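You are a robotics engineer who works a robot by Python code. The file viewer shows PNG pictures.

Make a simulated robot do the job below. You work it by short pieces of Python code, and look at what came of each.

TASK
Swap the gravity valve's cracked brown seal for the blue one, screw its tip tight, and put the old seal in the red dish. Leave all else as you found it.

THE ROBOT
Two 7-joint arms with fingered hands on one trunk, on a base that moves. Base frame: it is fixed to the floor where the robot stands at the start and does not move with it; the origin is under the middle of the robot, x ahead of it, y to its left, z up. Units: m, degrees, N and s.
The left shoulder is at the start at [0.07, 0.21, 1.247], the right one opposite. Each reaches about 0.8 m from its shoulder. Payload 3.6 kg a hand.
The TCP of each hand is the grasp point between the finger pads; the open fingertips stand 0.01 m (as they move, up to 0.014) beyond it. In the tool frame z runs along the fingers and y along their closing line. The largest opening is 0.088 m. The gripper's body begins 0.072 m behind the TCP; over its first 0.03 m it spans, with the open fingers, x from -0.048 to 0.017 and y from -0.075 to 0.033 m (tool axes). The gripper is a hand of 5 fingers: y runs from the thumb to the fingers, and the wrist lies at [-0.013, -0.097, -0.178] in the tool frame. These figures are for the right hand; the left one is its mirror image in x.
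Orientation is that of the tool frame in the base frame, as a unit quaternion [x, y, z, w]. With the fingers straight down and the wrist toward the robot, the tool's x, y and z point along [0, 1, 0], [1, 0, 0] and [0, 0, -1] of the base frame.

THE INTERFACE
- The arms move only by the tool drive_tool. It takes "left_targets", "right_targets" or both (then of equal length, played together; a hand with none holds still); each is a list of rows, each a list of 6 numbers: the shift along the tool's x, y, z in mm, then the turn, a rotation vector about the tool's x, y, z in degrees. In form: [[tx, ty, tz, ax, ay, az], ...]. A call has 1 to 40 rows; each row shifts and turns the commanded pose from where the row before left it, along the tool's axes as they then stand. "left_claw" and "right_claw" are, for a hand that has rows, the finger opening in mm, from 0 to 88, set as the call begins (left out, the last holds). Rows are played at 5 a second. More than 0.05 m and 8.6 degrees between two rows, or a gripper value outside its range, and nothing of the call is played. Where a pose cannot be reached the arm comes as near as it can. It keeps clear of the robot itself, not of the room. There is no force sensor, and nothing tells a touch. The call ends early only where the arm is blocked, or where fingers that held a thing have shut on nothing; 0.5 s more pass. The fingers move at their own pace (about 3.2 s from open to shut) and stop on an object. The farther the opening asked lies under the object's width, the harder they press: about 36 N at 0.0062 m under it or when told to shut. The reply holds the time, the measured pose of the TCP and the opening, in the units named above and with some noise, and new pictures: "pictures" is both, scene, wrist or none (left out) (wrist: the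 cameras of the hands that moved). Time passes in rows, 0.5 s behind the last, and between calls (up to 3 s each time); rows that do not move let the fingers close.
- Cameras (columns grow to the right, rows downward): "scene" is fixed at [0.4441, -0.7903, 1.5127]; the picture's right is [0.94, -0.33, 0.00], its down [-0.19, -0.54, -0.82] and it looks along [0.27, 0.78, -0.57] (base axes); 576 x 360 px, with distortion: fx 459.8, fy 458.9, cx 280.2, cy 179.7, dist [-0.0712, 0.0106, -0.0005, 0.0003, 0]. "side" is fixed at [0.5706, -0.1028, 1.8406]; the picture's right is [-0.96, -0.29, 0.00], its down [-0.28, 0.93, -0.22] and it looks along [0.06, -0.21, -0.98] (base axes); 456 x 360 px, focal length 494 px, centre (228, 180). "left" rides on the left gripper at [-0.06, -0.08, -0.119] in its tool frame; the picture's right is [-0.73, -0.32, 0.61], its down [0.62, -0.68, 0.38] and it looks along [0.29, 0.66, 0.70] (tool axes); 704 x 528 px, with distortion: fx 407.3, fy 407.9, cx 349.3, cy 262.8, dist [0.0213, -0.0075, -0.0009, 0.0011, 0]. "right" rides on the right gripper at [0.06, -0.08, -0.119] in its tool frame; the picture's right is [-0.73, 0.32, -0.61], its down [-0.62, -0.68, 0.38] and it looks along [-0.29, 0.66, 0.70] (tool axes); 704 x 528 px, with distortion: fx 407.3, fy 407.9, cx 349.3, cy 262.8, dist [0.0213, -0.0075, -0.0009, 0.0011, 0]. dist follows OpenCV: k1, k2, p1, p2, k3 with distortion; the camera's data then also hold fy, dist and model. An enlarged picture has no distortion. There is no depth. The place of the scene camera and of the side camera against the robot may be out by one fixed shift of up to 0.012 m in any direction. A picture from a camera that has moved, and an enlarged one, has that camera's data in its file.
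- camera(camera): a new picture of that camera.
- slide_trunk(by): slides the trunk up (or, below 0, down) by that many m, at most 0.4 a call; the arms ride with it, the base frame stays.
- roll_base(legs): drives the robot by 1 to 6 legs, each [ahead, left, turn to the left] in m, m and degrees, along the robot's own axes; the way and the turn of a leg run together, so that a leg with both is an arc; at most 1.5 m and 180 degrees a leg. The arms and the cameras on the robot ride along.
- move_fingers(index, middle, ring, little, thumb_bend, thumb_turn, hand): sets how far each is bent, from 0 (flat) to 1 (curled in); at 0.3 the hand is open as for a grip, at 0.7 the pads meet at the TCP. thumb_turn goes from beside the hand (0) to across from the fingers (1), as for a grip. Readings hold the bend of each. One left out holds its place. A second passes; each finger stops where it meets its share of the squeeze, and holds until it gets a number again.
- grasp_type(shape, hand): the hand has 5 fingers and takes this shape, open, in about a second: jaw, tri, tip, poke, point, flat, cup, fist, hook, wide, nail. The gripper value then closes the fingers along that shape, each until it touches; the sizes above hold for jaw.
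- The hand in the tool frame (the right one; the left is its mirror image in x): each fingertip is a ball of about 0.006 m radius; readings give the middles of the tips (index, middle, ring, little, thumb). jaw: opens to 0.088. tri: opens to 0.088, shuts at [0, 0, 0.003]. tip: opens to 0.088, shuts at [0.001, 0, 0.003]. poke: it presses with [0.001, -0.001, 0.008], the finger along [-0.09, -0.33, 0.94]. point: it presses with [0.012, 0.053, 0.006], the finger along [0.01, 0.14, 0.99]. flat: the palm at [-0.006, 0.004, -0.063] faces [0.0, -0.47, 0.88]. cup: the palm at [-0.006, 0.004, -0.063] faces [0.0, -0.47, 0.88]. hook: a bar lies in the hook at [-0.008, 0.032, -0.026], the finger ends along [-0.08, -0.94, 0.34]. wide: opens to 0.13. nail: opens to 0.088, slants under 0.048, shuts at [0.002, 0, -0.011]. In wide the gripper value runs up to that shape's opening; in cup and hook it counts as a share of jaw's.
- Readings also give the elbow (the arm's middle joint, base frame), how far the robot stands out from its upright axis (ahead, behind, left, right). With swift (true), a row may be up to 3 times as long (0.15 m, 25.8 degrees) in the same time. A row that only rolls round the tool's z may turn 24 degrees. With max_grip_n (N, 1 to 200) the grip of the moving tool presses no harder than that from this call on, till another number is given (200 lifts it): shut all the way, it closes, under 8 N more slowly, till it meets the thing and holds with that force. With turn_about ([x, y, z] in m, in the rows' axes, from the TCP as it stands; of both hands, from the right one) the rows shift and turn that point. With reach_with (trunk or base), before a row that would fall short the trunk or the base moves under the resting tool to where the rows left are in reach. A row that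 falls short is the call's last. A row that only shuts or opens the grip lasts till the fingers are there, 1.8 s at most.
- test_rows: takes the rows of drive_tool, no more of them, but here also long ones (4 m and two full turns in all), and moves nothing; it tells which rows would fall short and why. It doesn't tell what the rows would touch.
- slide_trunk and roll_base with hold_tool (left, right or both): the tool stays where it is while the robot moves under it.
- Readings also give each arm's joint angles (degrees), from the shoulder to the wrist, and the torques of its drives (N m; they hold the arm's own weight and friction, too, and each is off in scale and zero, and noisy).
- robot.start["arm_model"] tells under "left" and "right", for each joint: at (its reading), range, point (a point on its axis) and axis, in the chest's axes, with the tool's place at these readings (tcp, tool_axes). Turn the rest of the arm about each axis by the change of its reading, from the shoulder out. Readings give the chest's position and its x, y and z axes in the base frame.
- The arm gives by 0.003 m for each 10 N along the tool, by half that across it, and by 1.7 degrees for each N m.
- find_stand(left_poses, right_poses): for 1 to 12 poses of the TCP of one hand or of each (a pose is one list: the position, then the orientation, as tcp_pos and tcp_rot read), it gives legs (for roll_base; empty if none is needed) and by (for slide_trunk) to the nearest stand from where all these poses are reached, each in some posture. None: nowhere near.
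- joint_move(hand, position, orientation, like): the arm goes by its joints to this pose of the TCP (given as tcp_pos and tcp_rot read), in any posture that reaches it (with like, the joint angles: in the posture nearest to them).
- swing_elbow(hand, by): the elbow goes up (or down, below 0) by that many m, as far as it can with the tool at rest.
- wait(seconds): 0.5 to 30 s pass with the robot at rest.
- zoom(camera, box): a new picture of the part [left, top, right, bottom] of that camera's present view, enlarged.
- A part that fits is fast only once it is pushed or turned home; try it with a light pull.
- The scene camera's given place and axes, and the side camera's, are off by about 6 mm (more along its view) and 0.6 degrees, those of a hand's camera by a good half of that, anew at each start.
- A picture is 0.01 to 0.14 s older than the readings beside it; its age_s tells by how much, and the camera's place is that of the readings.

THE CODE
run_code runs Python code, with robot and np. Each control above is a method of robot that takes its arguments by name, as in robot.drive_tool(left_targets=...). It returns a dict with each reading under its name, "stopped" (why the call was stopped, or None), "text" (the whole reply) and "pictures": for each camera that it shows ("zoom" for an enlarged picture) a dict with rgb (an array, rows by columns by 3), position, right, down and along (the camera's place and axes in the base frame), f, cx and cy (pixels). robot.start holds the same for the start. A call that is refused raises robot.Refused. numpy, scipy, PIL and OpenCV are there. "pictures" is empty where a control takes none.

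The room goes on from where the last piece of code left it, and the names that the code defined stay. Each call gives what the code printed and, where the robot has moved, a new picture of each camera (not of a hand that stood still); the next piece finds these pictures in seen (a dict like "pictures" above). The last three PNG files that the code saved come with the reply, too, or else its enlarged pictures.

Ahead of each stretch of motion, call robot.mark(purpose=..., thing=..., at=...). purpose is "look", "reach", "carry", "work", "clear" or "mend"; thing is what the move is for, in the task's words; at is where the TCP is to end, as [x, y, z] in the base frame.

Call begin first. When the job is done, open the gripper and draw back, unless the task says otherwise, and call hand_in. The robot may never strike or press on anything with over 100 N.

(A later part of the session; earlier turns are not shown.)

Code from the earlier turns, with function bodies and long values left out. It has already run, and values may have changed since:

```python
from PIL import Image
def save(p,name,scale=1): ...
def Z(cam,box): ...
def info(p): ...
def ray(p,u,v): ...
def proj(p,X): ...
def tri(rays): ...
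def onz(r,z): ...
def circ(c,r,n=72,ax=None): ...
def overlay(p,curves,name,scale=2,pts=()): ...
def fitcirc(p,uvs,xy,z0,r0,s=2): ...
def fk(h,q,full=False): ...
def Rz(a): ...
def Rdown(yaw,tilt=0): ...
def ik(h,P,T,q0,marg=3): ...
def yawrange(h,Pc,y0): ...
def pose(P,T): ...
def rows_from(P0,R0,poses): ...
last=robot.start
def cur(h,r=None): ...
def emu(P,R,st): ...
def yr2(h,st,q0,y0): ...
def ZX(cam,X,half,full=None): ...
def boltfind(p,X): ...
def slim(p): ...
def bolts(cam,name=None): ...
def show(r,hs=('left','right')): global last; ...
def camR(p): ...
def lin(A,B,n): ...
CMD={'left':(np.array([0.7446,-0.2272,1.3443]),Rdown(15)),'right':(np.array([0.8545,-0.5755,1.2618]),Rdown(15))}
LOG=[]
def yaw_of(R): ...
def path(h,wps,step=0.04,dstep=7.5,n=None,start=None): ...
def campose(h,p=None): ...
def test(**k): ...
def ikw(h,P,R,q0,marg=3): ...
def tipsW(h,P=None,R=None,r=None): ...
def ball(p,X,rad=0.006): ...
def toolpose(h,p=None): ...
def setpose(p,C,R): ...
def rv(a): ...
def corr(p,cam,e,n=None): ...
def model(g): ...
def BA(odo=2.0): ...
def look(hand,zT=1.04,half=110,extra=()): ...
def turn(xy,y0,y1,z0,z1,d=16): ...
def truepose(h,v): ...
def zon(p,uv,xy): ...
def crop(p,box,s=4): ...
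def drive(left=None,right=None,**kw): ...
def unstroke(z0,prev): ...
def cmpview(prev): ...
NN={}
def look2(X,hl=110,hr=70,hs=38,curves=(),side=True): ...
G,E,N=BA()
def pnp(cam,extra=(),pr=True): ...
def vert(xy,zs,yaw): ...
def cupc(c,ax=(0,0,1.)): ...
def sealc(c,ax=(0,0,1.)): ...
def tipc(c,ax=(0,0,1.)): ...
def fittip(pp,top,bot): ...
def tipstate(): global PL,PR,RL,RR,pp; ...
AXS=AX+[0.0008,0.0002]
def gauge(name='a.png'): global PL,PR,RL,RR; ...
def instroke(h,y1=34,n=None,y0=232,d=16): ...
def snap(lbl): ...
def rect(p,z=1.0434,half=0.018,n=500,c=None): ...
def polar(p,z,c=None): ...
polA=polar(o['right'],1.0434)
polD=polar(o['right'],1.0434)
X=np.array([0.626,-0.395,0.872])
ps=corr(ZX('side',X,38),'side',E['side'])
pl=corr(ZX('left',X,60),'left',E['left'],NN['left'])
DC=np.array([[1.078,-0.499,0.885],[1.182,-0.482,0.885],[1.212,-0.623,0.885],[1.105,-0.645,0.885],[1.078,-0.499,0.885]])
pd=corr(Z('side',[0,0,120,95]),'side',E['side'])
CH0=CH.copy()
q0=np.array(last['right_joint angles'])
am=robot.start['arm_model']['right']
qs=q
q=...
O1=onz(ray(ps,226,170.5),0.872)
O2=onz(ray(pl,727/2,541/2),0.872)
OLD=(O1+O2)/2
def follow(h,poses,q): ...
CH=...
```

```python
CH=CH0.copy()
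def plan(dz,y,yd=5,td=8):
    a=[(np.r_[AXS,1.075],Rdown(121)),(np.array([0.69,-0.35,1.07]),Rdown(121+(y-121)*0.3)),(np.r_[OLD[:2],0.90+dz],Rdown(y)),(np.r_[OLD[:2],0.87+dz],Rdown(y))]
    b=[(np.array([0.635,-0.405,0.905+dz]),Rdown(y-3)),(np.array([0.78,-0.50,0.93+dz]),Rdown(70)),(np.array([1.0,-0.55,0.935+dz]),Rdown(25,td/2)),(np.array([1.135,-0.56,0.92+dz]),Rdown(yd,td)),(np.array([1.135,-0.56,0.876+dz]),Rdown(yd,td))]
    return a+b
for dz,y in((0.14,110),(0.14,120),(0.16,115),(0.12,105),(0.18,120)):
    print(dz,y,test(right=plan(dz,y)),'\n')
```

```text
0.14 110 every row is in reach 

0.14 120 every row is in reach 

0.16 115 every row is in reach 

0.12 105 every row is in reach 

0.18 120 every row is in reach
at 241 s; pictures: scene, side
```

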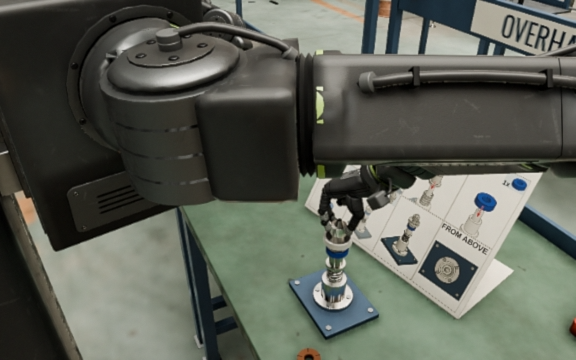

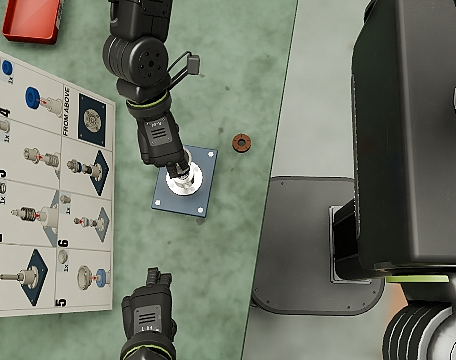

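```python
for dz,y in((0.15,120),(0.15,126),(0.14,121)):
    pp=path('right',plan(dz,y),step=0.04,dstep=7.5)
    f=follow('right',pp,q0)
    print(dz,y)
    for (P,R),(q,e,el) in zip(pp,f): print('  ',P,'%.0f'%yaw_of(R),np.round(q),'%.1f'%e,el)
```

```text
[ 0.7568 -0.6144  1.392 ]
   [ 0.7135 -0.298   1.0745] 121 [ 100.   42. -127.  119.  116.  -32.  -54.] 0.0 [ 0.7516 -0.6261  1.4005]
   [ 0.6952 -0.3418  1.0711] 121 [ 102.   51. -131.  126.  112.  -32.  -56.] 0.0 [ 0.7301 -0.6675  1.4009]
   [ 0.6647 -0.3715  1.0656] 120 [ 104.   57. -137.  133.  104.  -30.  -52.] 0.0 [ 0.7105 -0.6958  1.3998]
   [ 0.6297 -0.3925  1.0549] 120 [ 103.   62. -141.  139.   92.  -28.  -46.] 0.0 [ 0.6936 -0.7162  1.3911]
   [ 0.6267 -0.3942  1.0209] 120 [  97.   59. -142.  135.   86.  -24.  -44.] 0.0 [ 0.7038 -0.7053  1.3745]
   [ 0.6343 -0.4042  1.0541] 117 [ 103.   66. -142.  139.   91.  -29.  -46.] 0.0 [ 0.6774 -0.7325  1.3872]
   [ 0.6477 -0.4176  1.0622] 110 [ 106.   73. -143.  139.   91.  -31.  -44.] 0.0 [ 0.6502 -0.7549  1.3849]
   [ 0.6656 -0.4328  1.0681] 103 [ 108.   79. -143.  139.   92.  -34.  -43.] 0.0 [ 0.6219 -0.7734  1.379 ]
   [ 0.6872 -0.449   1.0724] 96 [ 110.   85. -142.  137.   93.  -36.  -41.] 0.0 [ 0.5975 -0.7859  1.3718]
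   [ 0.7115 -0.4652  1.0755] 88 [ 112.   88. -141.  134.   93.  -37.  -39.] 0.0 [ 0.5806 -0.7929  1.3662]
   [ 0.7377 -0.4805  1.0777] 81 [ 113.   90. -140.  131.   94.  -37.  -36.] 0.0 [ 0.5721 -0.796   1.3632]
   [ 0.7649 -0.4938  1.0793] 74 [ 113.   91. -139.  127.   93.  -36.  -31.] 0.0 [ 0.5713 -0.7963  1.3634]
   [ 0.7928 -0.5046  1.0806] 67 [ 114.   90. -139.  124.   92.  -34.  -25.] 0.0 [ 0.576  -0.7946  1.3659]
   [ 0.824  -0.5147  1.0818] 60 [ 114.   87. -138.  120.   90.  -31.  -19.] 0.0 [ 0.5859 -0.7909  1.3707]
   [ 0.8584 -0.5241  1.0829] 52 [ 113.   84. -138.  115.   89.  -28.  -11.] 0.0 [ 0.6012 -0.7842  1.3776]
   [ 0.895  -0.5327  1.0838] 45 [ 112.   80. -138.  109.   87.  -25.   -3.] 0.0 [ 0.6203 -0.7741  1.3852]
   [ 0.9327 -0.5402  1.0845] 38 [ 110.   75. -137.  103.   84.  -23.    7.] 0.0 [ 0.6416 -0.7607  1.3919]
   [ 0.9707 -0.5463  1.0849] 31 [ 108.   70. -136.   96.   81.  -21.   17.] 0.0 [ 0.6636 -0.744   1.396 ]
   [ 1.0084 -0.5509  1.0849] 24 [ 105.   64. -134.   88.   79.  -20.   26.] 0.0 [ 0.6854 -0.7242  1.3969]
   [ 1.0563 -0.5548  1.0833] 18 [ 100.   57. -132.   75.   86.  -19.   26.] 0.0 [ 0.7123 -0.6943  1.3907]
   [ 1.1042 -0.5581  1.0793] 12 [  93.   49. -126.   60.   95.  -20.   20.] 0.0 [ 0.7365 -0.6585  1.3709]
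   [ 1.133  -0.5599  1.0726] 7 [  88.   43. -124.   48.   98.  -20.   21.] 0.0 [ 0.7508 -0.6282  1.3537]
   [ 1.135 -0.56   1.048] 5 [  85.   40. -124.   44.   98.  -18.   23.] 0.0 [ 0.7539 -0.6161  1.3371]
   [ 1.135 -0.56   1.026] 5 [  80.   38. -121.   39.  102.  -17.   18.] 0.0 [ 0.754  -0.6065  1.3175]
0.15 126
   [ 0.7165 -0.2893  1.0608] 121 [  97.   40. -126.  116.  116.  -31.  -55.] 0.0 [ 0.7569 -0.6144  1.3919]
   [ 0.7136 -0.2977  1.0745] 121 [  99.   42. -126.  119.  116.  -32.  -55.] 0.0 [ 0.7518 -0.6256  1.3998]
   [ 0.6955 -0.3411  1.0711] 122 [ 101.   51. -130.  125.  113.  -33.  -58.] 0.0 [ 0.7311 -0.6661  1.3993]
   [ 0.6657 -0.3708  1.0658] 124 [ 102.   56. -135.  131.  107.  -32.  -57.] 0.0 [ 0.7129 -0.6929  1.3974]
   [ 0.6303 -0.3922  1.0553] 125 [ 102.   60. -140.  137.   98.  -31.  -54.] 0.0 [ 0.699  -0.7103  1.3912]
   [ 0.6267 -0.3942  1.0218] 126 [  97.   57. -141.  134.   94.  -27.  -55.] 0.0 [ 0.7091 -0.6989  1.3753]
   [ 0.6338 -0.4037  1.0532] 123 [ 103.   64. -141.  137.   98.  -32.  -56.] 0.0 [ 0.6858 -0.7244  1.3881]
   [ 0.6459 -0.416   1.0613] 117 [ 105.   70. -142.  138.   97.  -33.  -53.] 0.0 [ 0.6613 -0.7463  1.3874]
   [ 0.6609 -0.4293  1.0669] 109 [ 108.   76. -142.  138.   97.  -35.  -50.] 0.0 [ 0.6356 -0.765   1.383 ]
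   [ 0.6785 -0.4431  1.071 ] 102 [ 110.   81. -142.  137.   96.  -36.  -48.] 0.0 [ 0.6116 -0.779   1.3767]
   [ 0.6984 -0.4572  1.0741] 95 [ 111.   86. -141.  135.   96.  -37.  -45.] 0.0 [ 0.5923 -0.7882  1.3705]
   [ 0.7202 -0.4708  1.0764] 88 [ 112.   89. -140.  133.   96.  -38.  -41.] 0.0 [ 0.5792 -0.7934  1.3659]
   [ 0.7435 -0.4836  1.0781] 81 [ 113.   90. -139.  130.   95.  -37.  -37.] 0.0 [ 0.5725 -0.7958  1.3636]
   [ 0.768  -0.4951  1.0794] 73 [ 113.   90. -139.  127.   93.  -36.  -31.] 0.0 [ 0.572  -0.796   1.3637]
   [ 0.7941 -0.5052  1.0807] 66 [ 114.   90. -138.  124.   91.  -34.  -25.] 0.0 [ 0.576  -0.7947  1.3658]
   [ 0.8246 -0.5149  1.0819] 59 [ 114.   87. -138.  120.   90.  -31.  -18.] 0.0 [ 0.5857 -0.791   1.3705]
   [ 0.8588 -0.5242  1.0829] 52 [ 113.   84. -138.  115.   88.  -28.  -10.] 0.0 [ 0.6011 -0.7842  1.3774]
   [ 0.8956 -0.5328  1.0838] 45 [ 112.   80. -137.  109.   86.  -25.   -2.] 0.0 [ 0.6205 -0.774   1.3851]
   [ 0.9337 -0.5403  1.0845] 38 [ 110.   75. -137.  102.   84.  -23.    8.] 0.0 [ 0.642  -0.7604  1.3917]
   [ 0.9719 -0.5465  1.0849] 30 [ 108.   69. -135.   95.   81.  -21.   17.] 0.0 [ 0.6642 -0.7435  1.3958]
   [ 1.0097 -0.551   1.0849] 24 [ 105.   64. -134.   88.   79.  -20.   26.] 0.0 [ 0.686  -0.7236  1.3965]
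   [ 1.0575 -0.5549  1.0833] 18 [ 100.   57. -131.   75.   86.  -19.   26.] 0.0 [ 0.7129 -0.6936  1.3901]
   [ 1.1049 -0.5582  1.0792] 12 [  93.   49. -126.   59.   95.  -20.   20.] 0.0 [ 0.7368 -0.658   1.3703]
   [ 1.1331 -0.5599  1.0725] 7 [  88.   43. -124.   48.   98.  -20.   21.] 0.0 [ 0.7508 -0.6281  1.3535]
   [ 1.135  -0.56    1.0478] 5 [  84.   40. -124.   44.   98.  -18.   23.] 0.0 [ 0.7539 -0.6161  1.3368]
   [ 1.135 -0.56   1.026] 5 [  80.   38. -121.   39.  101.  -17.   18.] 0.0 [ 0.754  -0.6066  1.3174]
0.14 121
   [ 0.7165 -0.2893  1.0612] 121 [  97.   40. -126.  116.  116.  -31.  -55.] 0.0 [ 0.7568 -0.6145  1.3921]
   [ 0.7133 -0.2985  1.0745] 121 [ 100.   42. -127.  119.  116.  -32.  -55.] 0.0 [ 0.7514 -0.6266  1.4004]
   [ 0.6946 -0.3427  1.071 ] 121 [ 102.   51. -131.  126.  112.  -32.  -56.] 0.0 [ 0.7296 -0.6683  1.4006]
   [ 0.6644 -0.3717  1.0634] 121 [ 103.   57. -136.  132.  104.  -30.  -53.] 0.0 [ 0.7113 -0.6949  1.3984]
   [ 0.6302 -0.3923  1.0474] 121 [ 102.   61. -141.  138.   92.  -28.  -47.] 0.0 [ 0.6977 -0.712   1.3881]
   [ 0.6267 -0.3942  1.0115] 121 [  95.   58. -142.  134.   86.  -23.  -46.] 0.0 [ 0.7079 -0.7003  1.3699]
   [ 0.6341 -0.4039  1.0437] 118 [ 101.   64. -142.  137.   91.  -28.  -48.] 0.0 [ 0.6836 -0.7268  1.3839]
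   [ 0.6473 -0.4172  1.052 ] 111 [ 104.   71. -143.  138.   91.  -30.  -46.] 0.0 [ 0.6574 -0.7496  1.3833]
   [ 0.6649 -0.4323  1.0579] 104 [ 107.   77. -143.  137.   92.  -32.  -44.] 0.0 [ 0.6299 -0.7686  1.3789]
   [ 0.6859 -0.4482  1.0622] 97 [ 109.   83. -143.  136.   92.  -34.  -43.] 0.0 [ 0.6055 -0.7821  1.373 ]
   [ 0.7097 -0.4642  1.0653] 89 [ 110.   87. -142.  133.   93.  -35.  -40.] 0.0 [ 0.5878 -0.79    1.3678]
   [ 0.7354 -0.4793  1.0675] 82 [ 111.   89. -141.  130.   94.  -35.  -37.] 0.0 [ 0.5782 -0.7938  1.3649]
   [ 0.7623 -0.4927  1.0691] 75 [ 112.   89. -140.  127.   93.  -34.  -32.] 0.0 [ 0.5763 -0.7945  1.3647]
   [ 0.7899 -0.5036  1.0705] 67 [ 112.   89. -139.  123.   92.  -32.  -26.] 0.0 [ 0.5802 -0.7931  1.3668]
   [ 0.8209 -0.5137  1.0717] 60 [ 112.   87. -139.  119.   90.  -29.  -19.] 0.0 [ 0.5894 -0.7895  1.371 ]
   [ 0.8554 -0.5233  1.0728] 53 [ 112.   83. -139.  114.   88.  -26.  -12.] 0.0 [ 0.6042 -0.7828  1.3772]
   [ 0.8922 -0.5321  1.0737] 46 [ 111.   79. -138.  109.   86.  -23.   -3.] 0.0 [ 0.623  -0.7727  1.3841]
   [ 0.9303 -0.5397  1.0745] 38 [ 109.   74. -137.  102.   83.  -21.    7.] 0.0 [ 0.6439 -0.7591  1.3899]
   [ 0.9688 -0.546   1.0749] 31 [ 106.   69. -136.   95.   80.  -20.   17.] 0.0 [ 0.6656 -0.7425  1.393 ]
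   [ 1.0068 -0.5507  1.075 ] 24 [ 103.   64. -134.   87.   78.  -19.   27.] 0.0 [ 0.6871 -0.7229  1.3928]
   [ 1.0547 -0.5547  1.0734] 18 [  99.   57. -131.   75.   85.  -18.   26.] 0.0 [ 0.7135 -0.6931  1.386 ]
   [ 1.1032 -0.558   1.0694] 13 [  91.   49. -125.   59.   95.  -19.   20.] 0.0 [ 0.7371 -0.657   1.3647]
   [ 1.1328 -0.5599  1.0627] 7 [  86.   42. -123.   46.   99.  -20.   20.] 0.0 [ 0.7512 -0.6254  1.346 ]
   [ 1.135  -0.56    1.0382] 5 [  82.   40. -123.   42.   99.  -17.   21.] 0.0 [ 0.754  -0.6123  1.3283]
   [ 1.135 -0.56   1.016] 5 [  77.   37. -118.   36.  103.  -17.   15.] 0.0 [ 0.7535 -0.6014  1.3072]
at 241 s; pictures: none, as the robot has not moved
```

```python
robot.mark(purpose='clear',thing='tip',at=[float(AXS[0]),float(AXS[1]),1.074])
r=drive(right=vert(AXS,[1.0373]*4+[1.041,1.054,1.068,1.074],121),right_claw=52,max_grip_n=10)
o=gauge();polE=polar(o['right'],1.0434)
Image.fromarray(np.vstack([polA,polD,polE])).save('b.png')
assert r['right_opening']>0.045
robot.mark(purpose='reach',thing='brown seal',at=[float(OLD[0]),float(OLD[1]),0.870])
r=drive(right=path('right',[(np.array([0.675,-0.342,1.070]),Rdown(121)),(np.r_[OLD[:2],1.042],Rdown(121))],step=0.03))
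```

```text
t 243.7 stopped None chest [0.3502, -0.3225, 1.376] base [0.3441, -0.3217, 15.0]
right [ 0.7166 -0.2891  1.0751] yaw 121.1 z [-0.0009 -0.0044 -1.    ] open 0.0524 tri bend [0.46, 0.47, 0.95, 0.96, 0.46, 1.0]
   q [99.0, 40.8, -125.2, 117.8, 115.3, -32.2, -53.1] tq [10.6, 0.54, 5.01, -0.82, 0.25, 0.12, -0.11] elbow [0.7561, -0.6202, 1.3998]
   tips [[0.0065, 0.032, 0.0028], [-0.007, 0.0318, 0.0028], [-0.0208, -0.0054, -0.0465], [-0.0301, -0.0073, -0.0513], [-0.0017, -0.0327, 0.0031]]
   err right [0.1 0.2 1.1] [-0.25  0.05  0.1 ] open 0.0524
pnp right 69 ['B', 'C'] cost 1.8 [ 0.7173 -0.2899  1.0749] yaw 121.04 [-0.0005 -0.0023 -1.    ] minus cmd [ 0.8 -0.6  0.9]
t 246.3 stopped None chest [0.3491, -0.3238, 1.3739] base [0.3441, -0.3217, 15.0]
right [ 0.6258 -0.3939  1.0442] yaw 121.1 z [-0.0005  0.0019 -1.    ] open 0.0524 tri bend [0.46, 0.47, 0.95, 0.96, 0.46, 1.0]
   q [87.6, 66.5, -125.9, 138.4, 86.6, -36.0, -45.5] tq [6.25, 0.59, 3.5, 0.81, 0.12, 0.36, 0.02] elbow [0.6788, -0.7367, 1.3507]
   tips [[0.0065, 0.032, 0.0028], [-0.007, 0.0318, 0.0028], [-0.0208, -0.0054, -0.0465], [-0.0301, -0.0073, -0.0513], [-0.0017, -0.0327, 0.0031]]
   err right [-0.9  0.3  2.2] [0.11 0.03 0.1 ] open 0.0524
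at 246 s; pictures: scene, right, side, a.png, b.png
```

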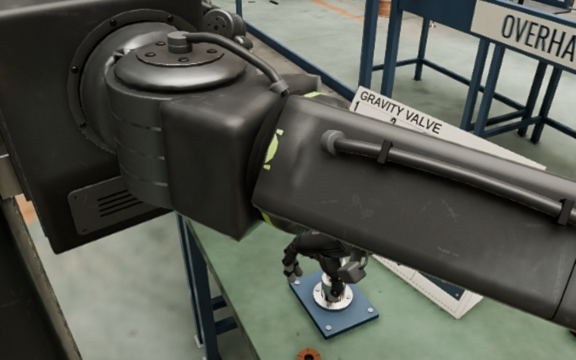

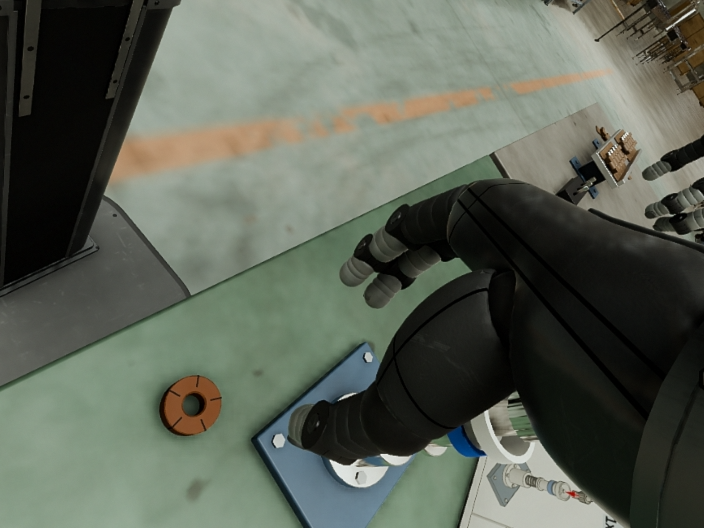

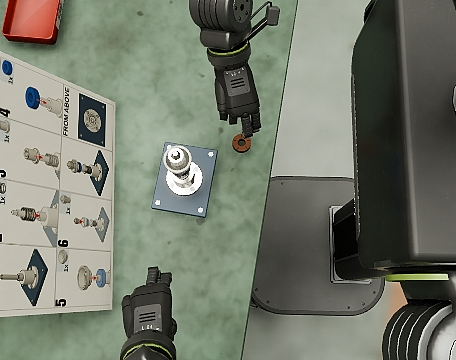

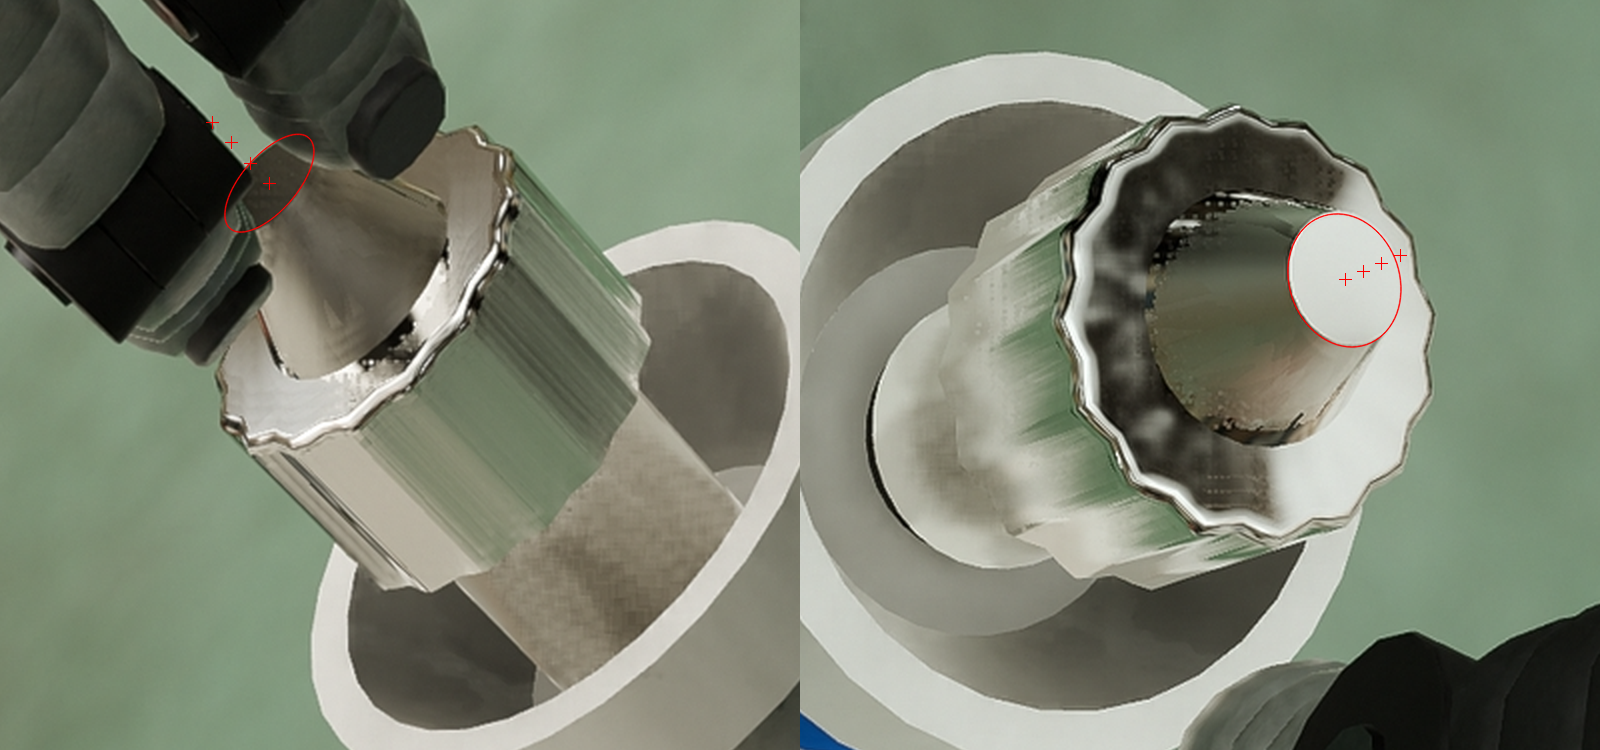

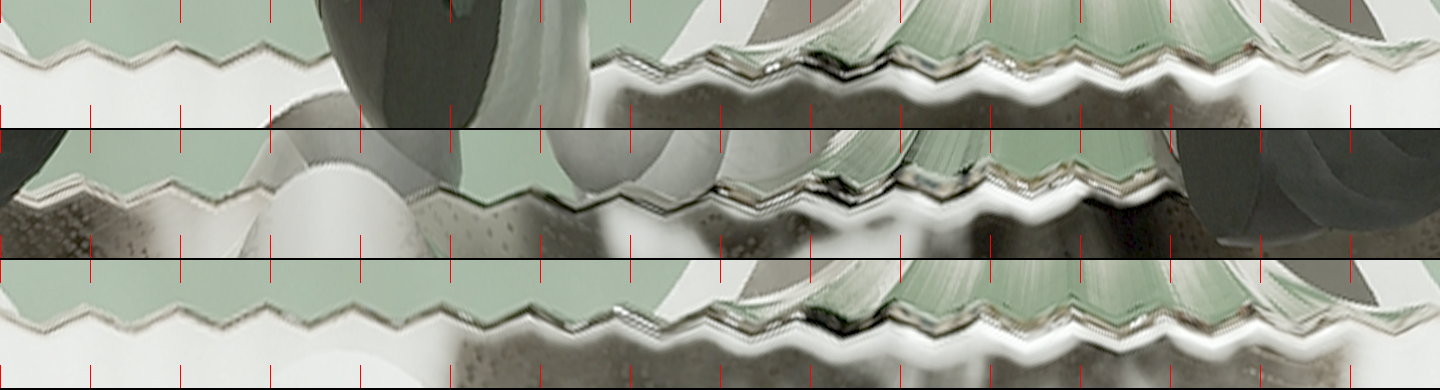

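```python
p=robot.camera(camera='left')['pictures']['left']
PLc=cur('left')[0]
overlay(p,[circ(np.r_[PLc[:2],0.86],0.06)],'a.png')
print(PLc)
```

```text
[ 0.6503 -0.0561  1.1007]
at 246 s; pictures: a.png
```

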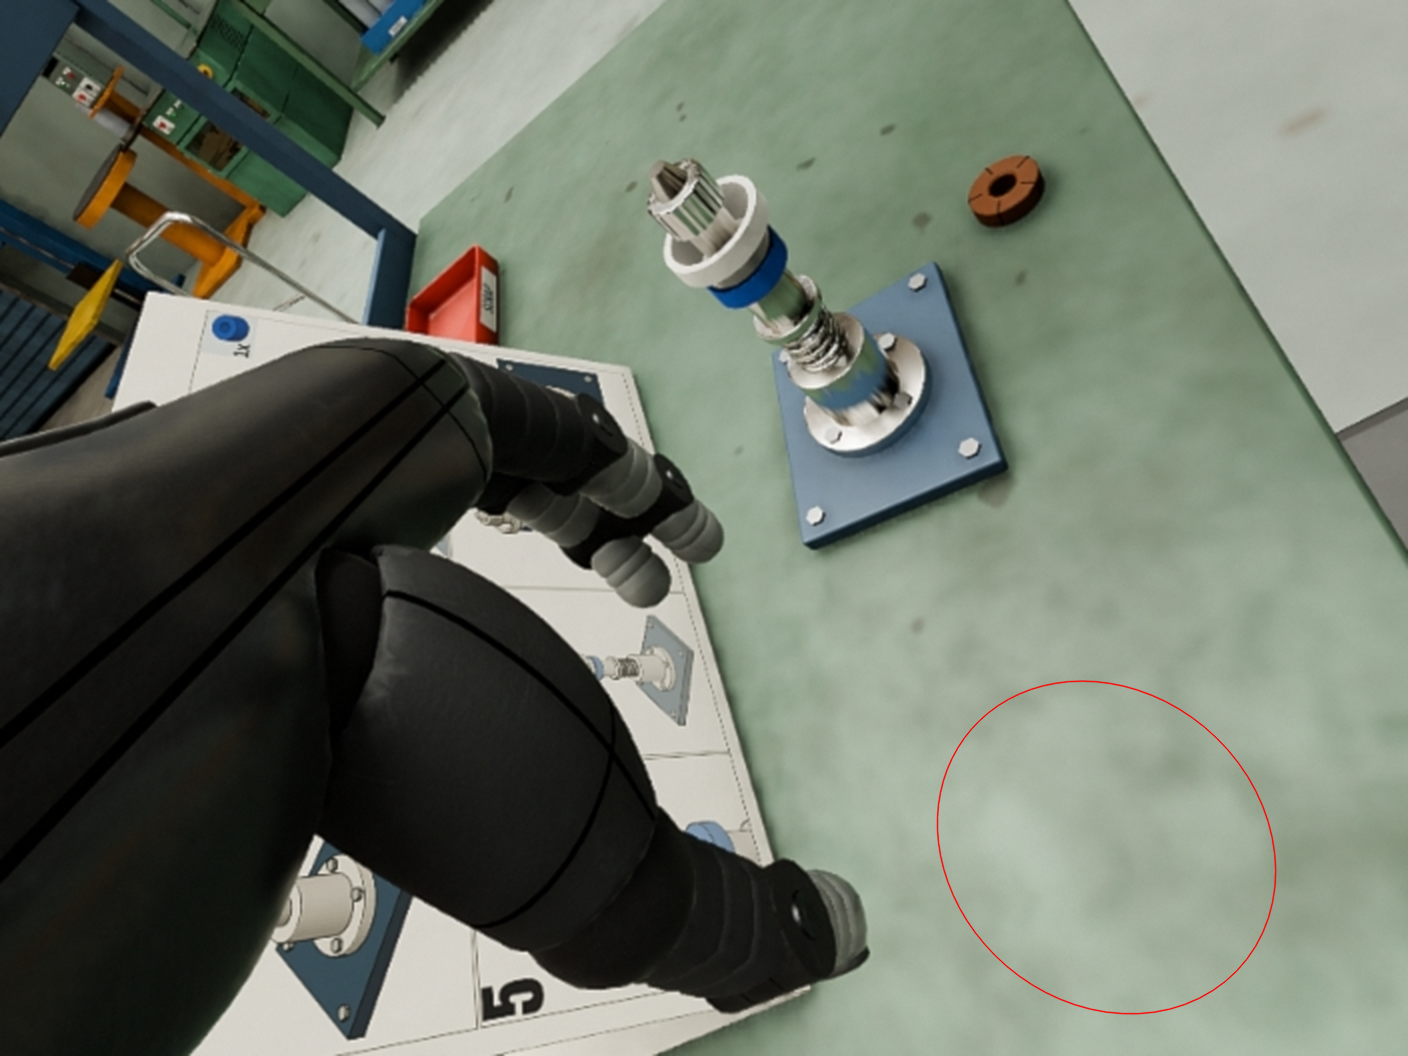

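```python
r=robot.slide_trunk(by=-0.14);last=r;show(r)
for h in CMD: CMD[h]=(CMD[h][0]-[0,0,0.14],CMD[h][1])
LOG.append((dict(CMD),r))
CH=CH0-[0,0,0.14]
PL,RL=pnp('left');NN['right']=None
o=look2(OLD,hl=80,hr=130,hs=38,curves=sealc(OLD))
```

```text
t 248.8 stopped None chest [0.3478, -0.324, 1.2346] base [0.3441, -0.3217, 15.0]
left [ 0.6494 -0.0563  0.9617] yaw -64.9 z [-0.0004  0.002  -1.    ] open 0.0609 tri bend [0.42, 0.42, 0.95, 0.96, 0.42, 0.99]
   q [95.3, 73.3, -116.3, 129.6, 97.8, -39.8, -34.1] tq [8.22, -0.97, 4.31, 1.74, 0.25, 0.28, 0.07] elbow [0.3947, 0.205, 1.2348]
   tips [[-0.0081, 0.0375, 0.0034], [0.0069, 0.0378, 0.0037], [0.0212, -0.0053, -0.0464], [0.0305, -0.0066, -0.0523], [0.0006, -0.0376, 0.002]]
right [ 0.626  -0.3942  0.9037] yaw 121.1 z [-0.0005  0.0019 -1.    ] open 0.0524 tri bend [0.46, 0.47, 0.95, 0.96, 0.46, 1.0]
   q [85.6, 67.0, -123.8, 138.3, 86.5, -36.8, -45.7] tq [5.79, 0.45, 4.05, 0.74, 0.14, 0.31, -0.08] elbow [0.6744, -0.7343, 1.211]
   tips [[0.0065, 0.032, 0.0028], [-0.007, 0.0318, 0.0028], [-0.0208, -0.0054, -0.0465], [-0.0301, -0.0073, -0.0513], [-0.0017, -0.0327, 0.0031]]
pnp left 70 ['A', 'B', 'C'] cost 2.7 [ 0.6504 -0.0566  0.9621] yaw -64.91 [-0.0008  0.002  -1.    ] minus cmd [-4.6  3.4  2.1]
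at 249 s; pictures: scene, right, left, side, b.png, c.png
```

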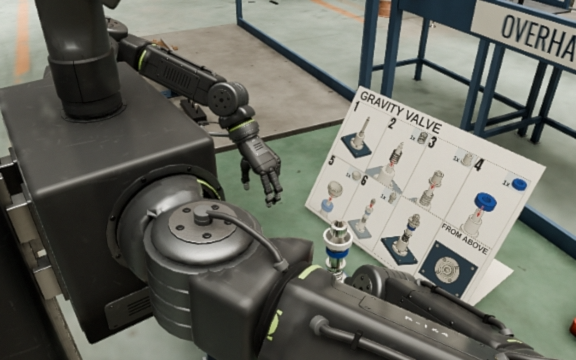

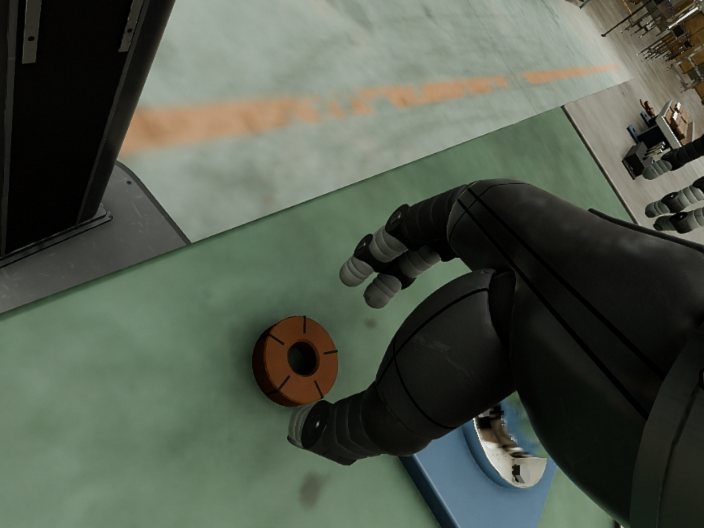

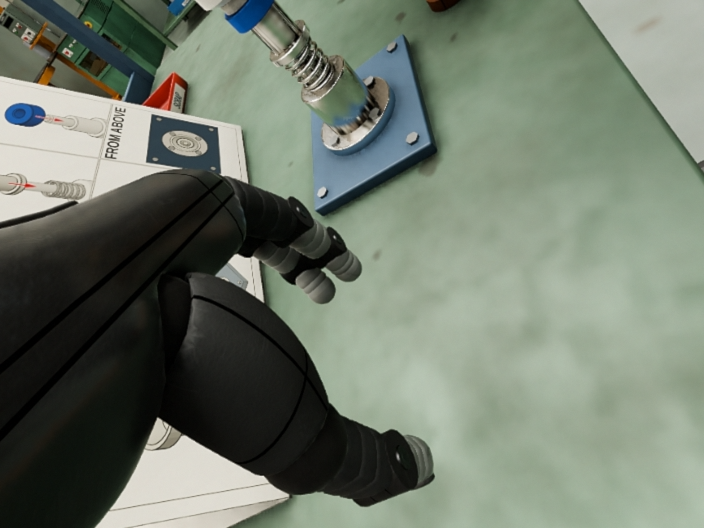

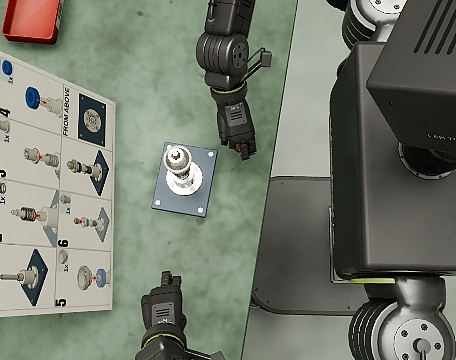

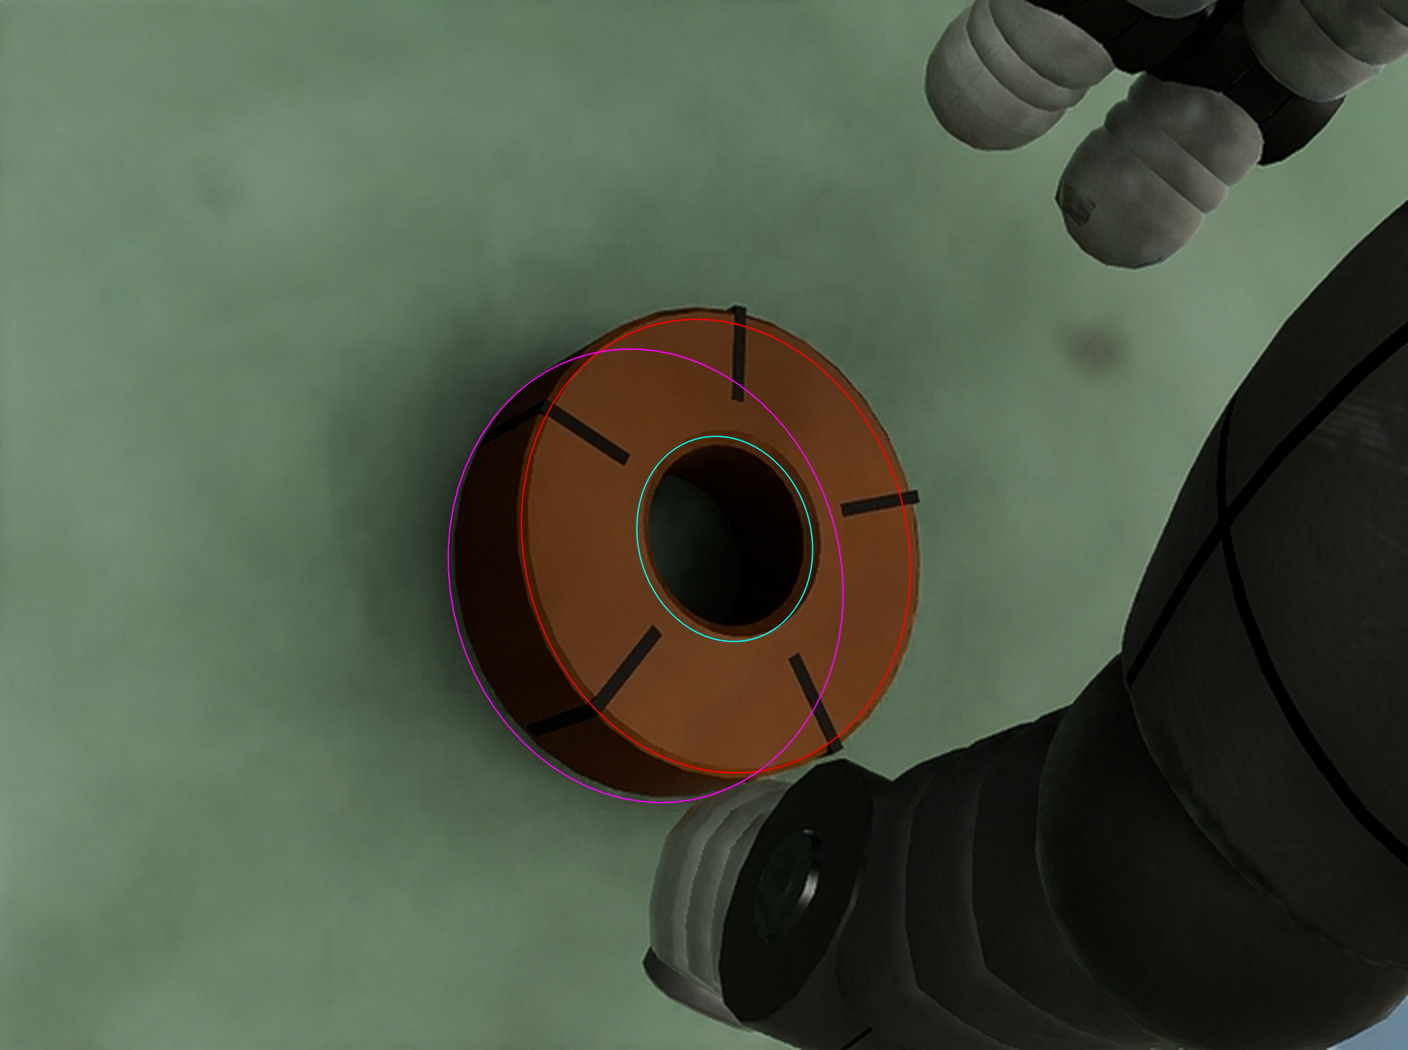

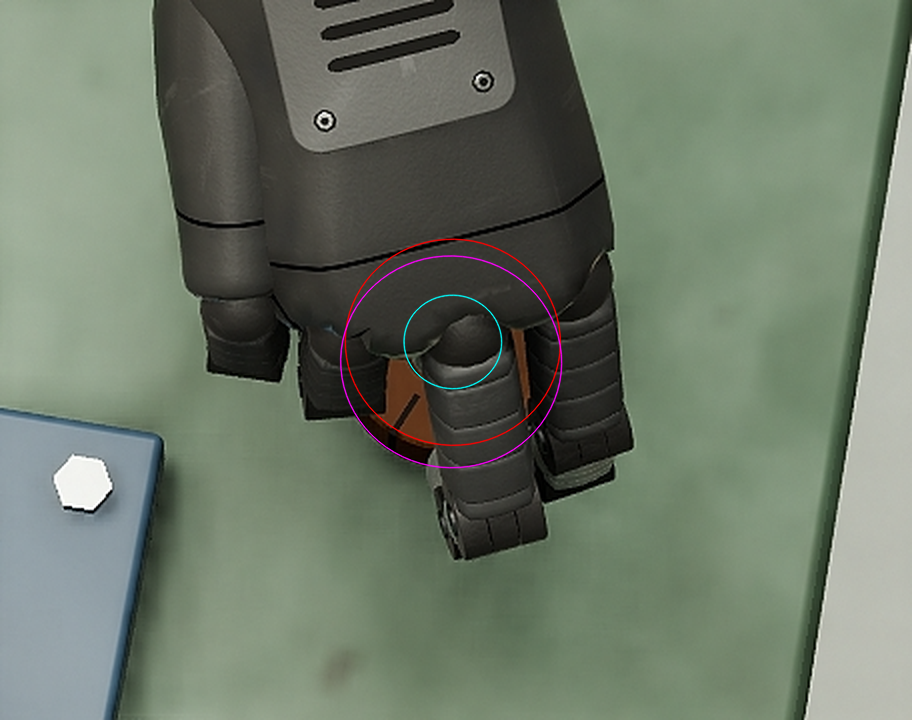

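```python
xy=OLD[:2]+[0.0004,0.0002]
r=drive(right=vert(xy,[0.895,0.883,0.874,0.8697],121))
print(np.mean([toolpose('right')[0] for _ in range(3)],axis=0))
z=r['right_tcp_pos'][2]
assert 0.868<z<0.8725,z
r=drive(right=vert(xy,[0.8697-max(0,z-0.8708)]*3,121),right_claw=0,max_grip_n=10)
o=look2(OLD,hl=80,hr=130,curves=sealc(OLD),side=False)
```

```text
t 250.1 stopped None chest [0.348, -0.3239, 1.2346] base [0.3441, -0.3217, 15.0]
right [ 0.6265 -0.3952  0.872 ] yaw 121.1 z [-0.0005  0.0019 -1.    ] open 0.0524 tri bend [0.46, 0.47, 0.95, 0.96, 0.46, 1.0]
   q [80.7, 64.3, -124.9, 134.2, 82.9, -33.0, -46.4] tq [6.08, 2.54, 3.14, 1.87, 0.13, 0.34, -0.03] elbow [0.6827, -0.7284, 1.1908]
   tips [[0.0065, 0.032, 0.0028], [-0.007, 0.0318, 0.0028], [-0.0208, -0.0054, -0.0465], [-0.0301, -0.0073, -0.0513], [-0.0017, -0.0327, 0.0031]]
   err right [-0.6 -1.2  2.3] [0.11 0.03 0.1 ] open 0.0524
[ 0.6249 -0.3956  0.8711]
t 251.2 stopped None chest [0.3479, -0.3238, 1.2346] base [0.3441, -0.3217, 15.0]
right [ 0.6269 -0.3954  0.8706] yaw 121.1 z [-0.0005  0.0019 -1.    ] open 0.0326 tri bend [0.57, 0.56, 0.95, 0.96, 0.53, 1.0]
   q [80.5, 64.2, -124.9, 133.9, 83.0, -32.9, -46.5] tq [6.62, 2.1, 3.55, 1.12, 0.24, 0.19, -0.13] elbow [0.6835, -0.7297, 1.1924]
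   tips [[0.0082, 0.0202, 0.004], [-0.0071, 0.0214, 0.0027], [-0.0208, -0.0054, -0.0465], [-0.0301, -0.0073, -0.0513], [-0.0005, -0.0263, 0.0031]]
   err right [-0.2 -1.4  2.1] [0.11 0.03 0.1 ] open 0.0326
at 251 s; pictures: scene, right, side, b.png
```

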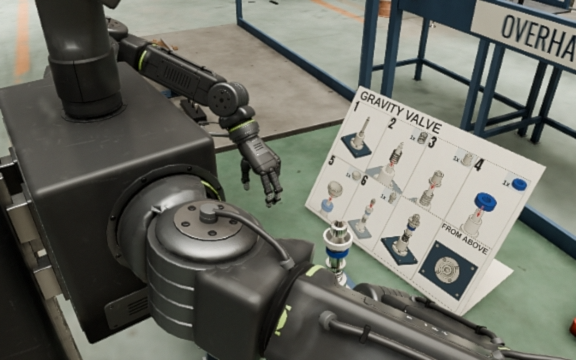

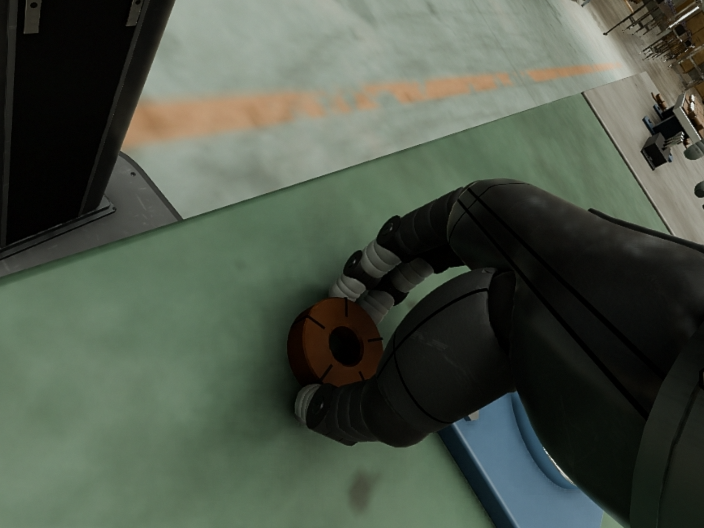

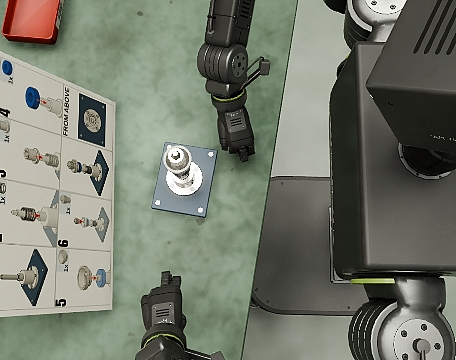

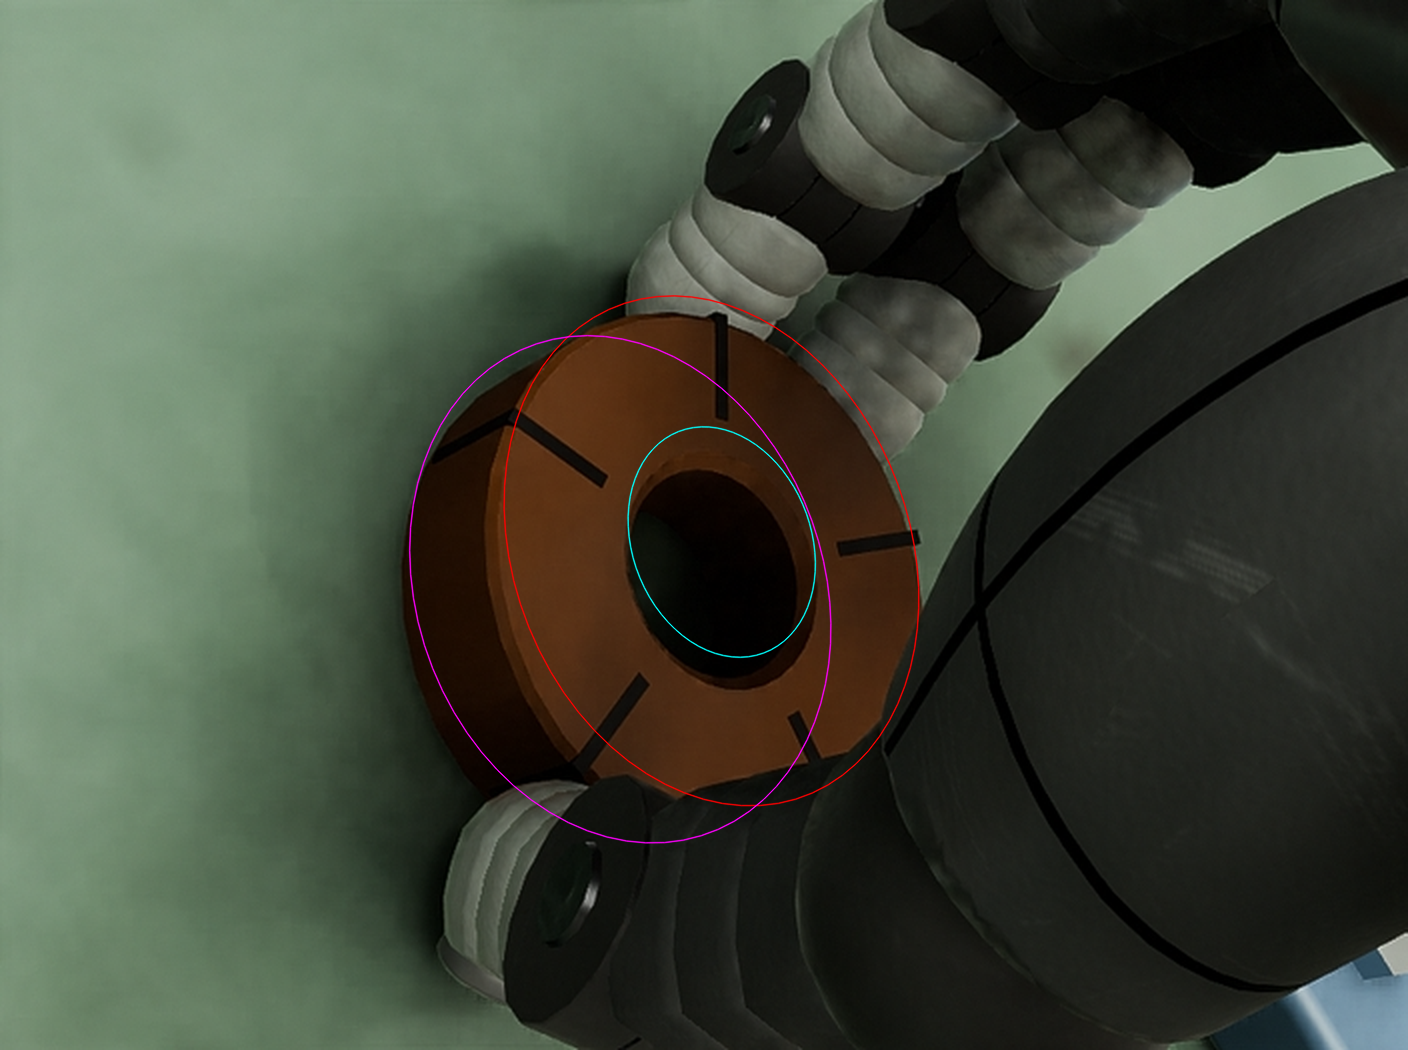

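```python
DP=np.array([1.136,-0.56]);RDI=Rdown(5,6)
wp=[(np.array([0.632,-0.402,0.900]),Rdown(120)),(np.array([0.78,-0.50,0.922]),Rdown(72)),(np.array([1.0,-0.552,0.928]),Rdown(25,3)),(np.r_[DP,0.915],RDI)]
rows=path('right',wp,step=0.033,dstep=7)
print(len(rows),test(right=rows+[(np.r_[DP,0.874],RDI)]))
t=test(right=rows+[(np.r_[DP,0.874],RDI)]);assert 'short' not in t
robot.mark(purpose='carry',thing='brown seal',at=[1.136,-0.56,0.877])
r=drive(right=rows)
NN['right']=None
Pd=cur('right')[0]
pr=corr(ZX('right',Pd-[0,0,0.03],230),'right',E['right']);overlay(pr,[DC,circ(np.r_[DP,0.863],0.019)],'a.png')
pd=corr(Z('side',[0,0,120,95]),'side',E['side']);overlay(pd,[DC],'c.png')
```

```text
21 every row is in reach
t 256.0 stopped None chest [0.3496, -0.3226, 1.2361] base [0.3441, -0.3217, 15.0]
right [ 1.1372 -0.5593  0.9155] yaw 4.9 z [ 0.1014  0.01   -0.9948] open 0.0313 tri bend [0.58, 0.57, 1.0, 1.0, 0.55, 1.0]
   q [79.9, 42.1, -106.2, 43.1, 87.6, -27.0, 20.2] tq [13.5, 1.7, 3.43, -2.91, -0.16, 0.44, 0.0] elbow [0.7507, -0.6244, 1.1826]
   tips [[0.0076, 0.0192, 0.0023], [-0.0074, 0.0205, 0.0025], [-0.021, -0.0049, -0.0543], [-0.0314, -0.0046, -0.0581], [0.0007, -0.0242, 0.0014]]
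   err right [1.2 0.7 0.5] [ 0.06  0.16 -0.05] open 0.0313
at 256 s; pictures: scene, right, side, a.png, c.png
```

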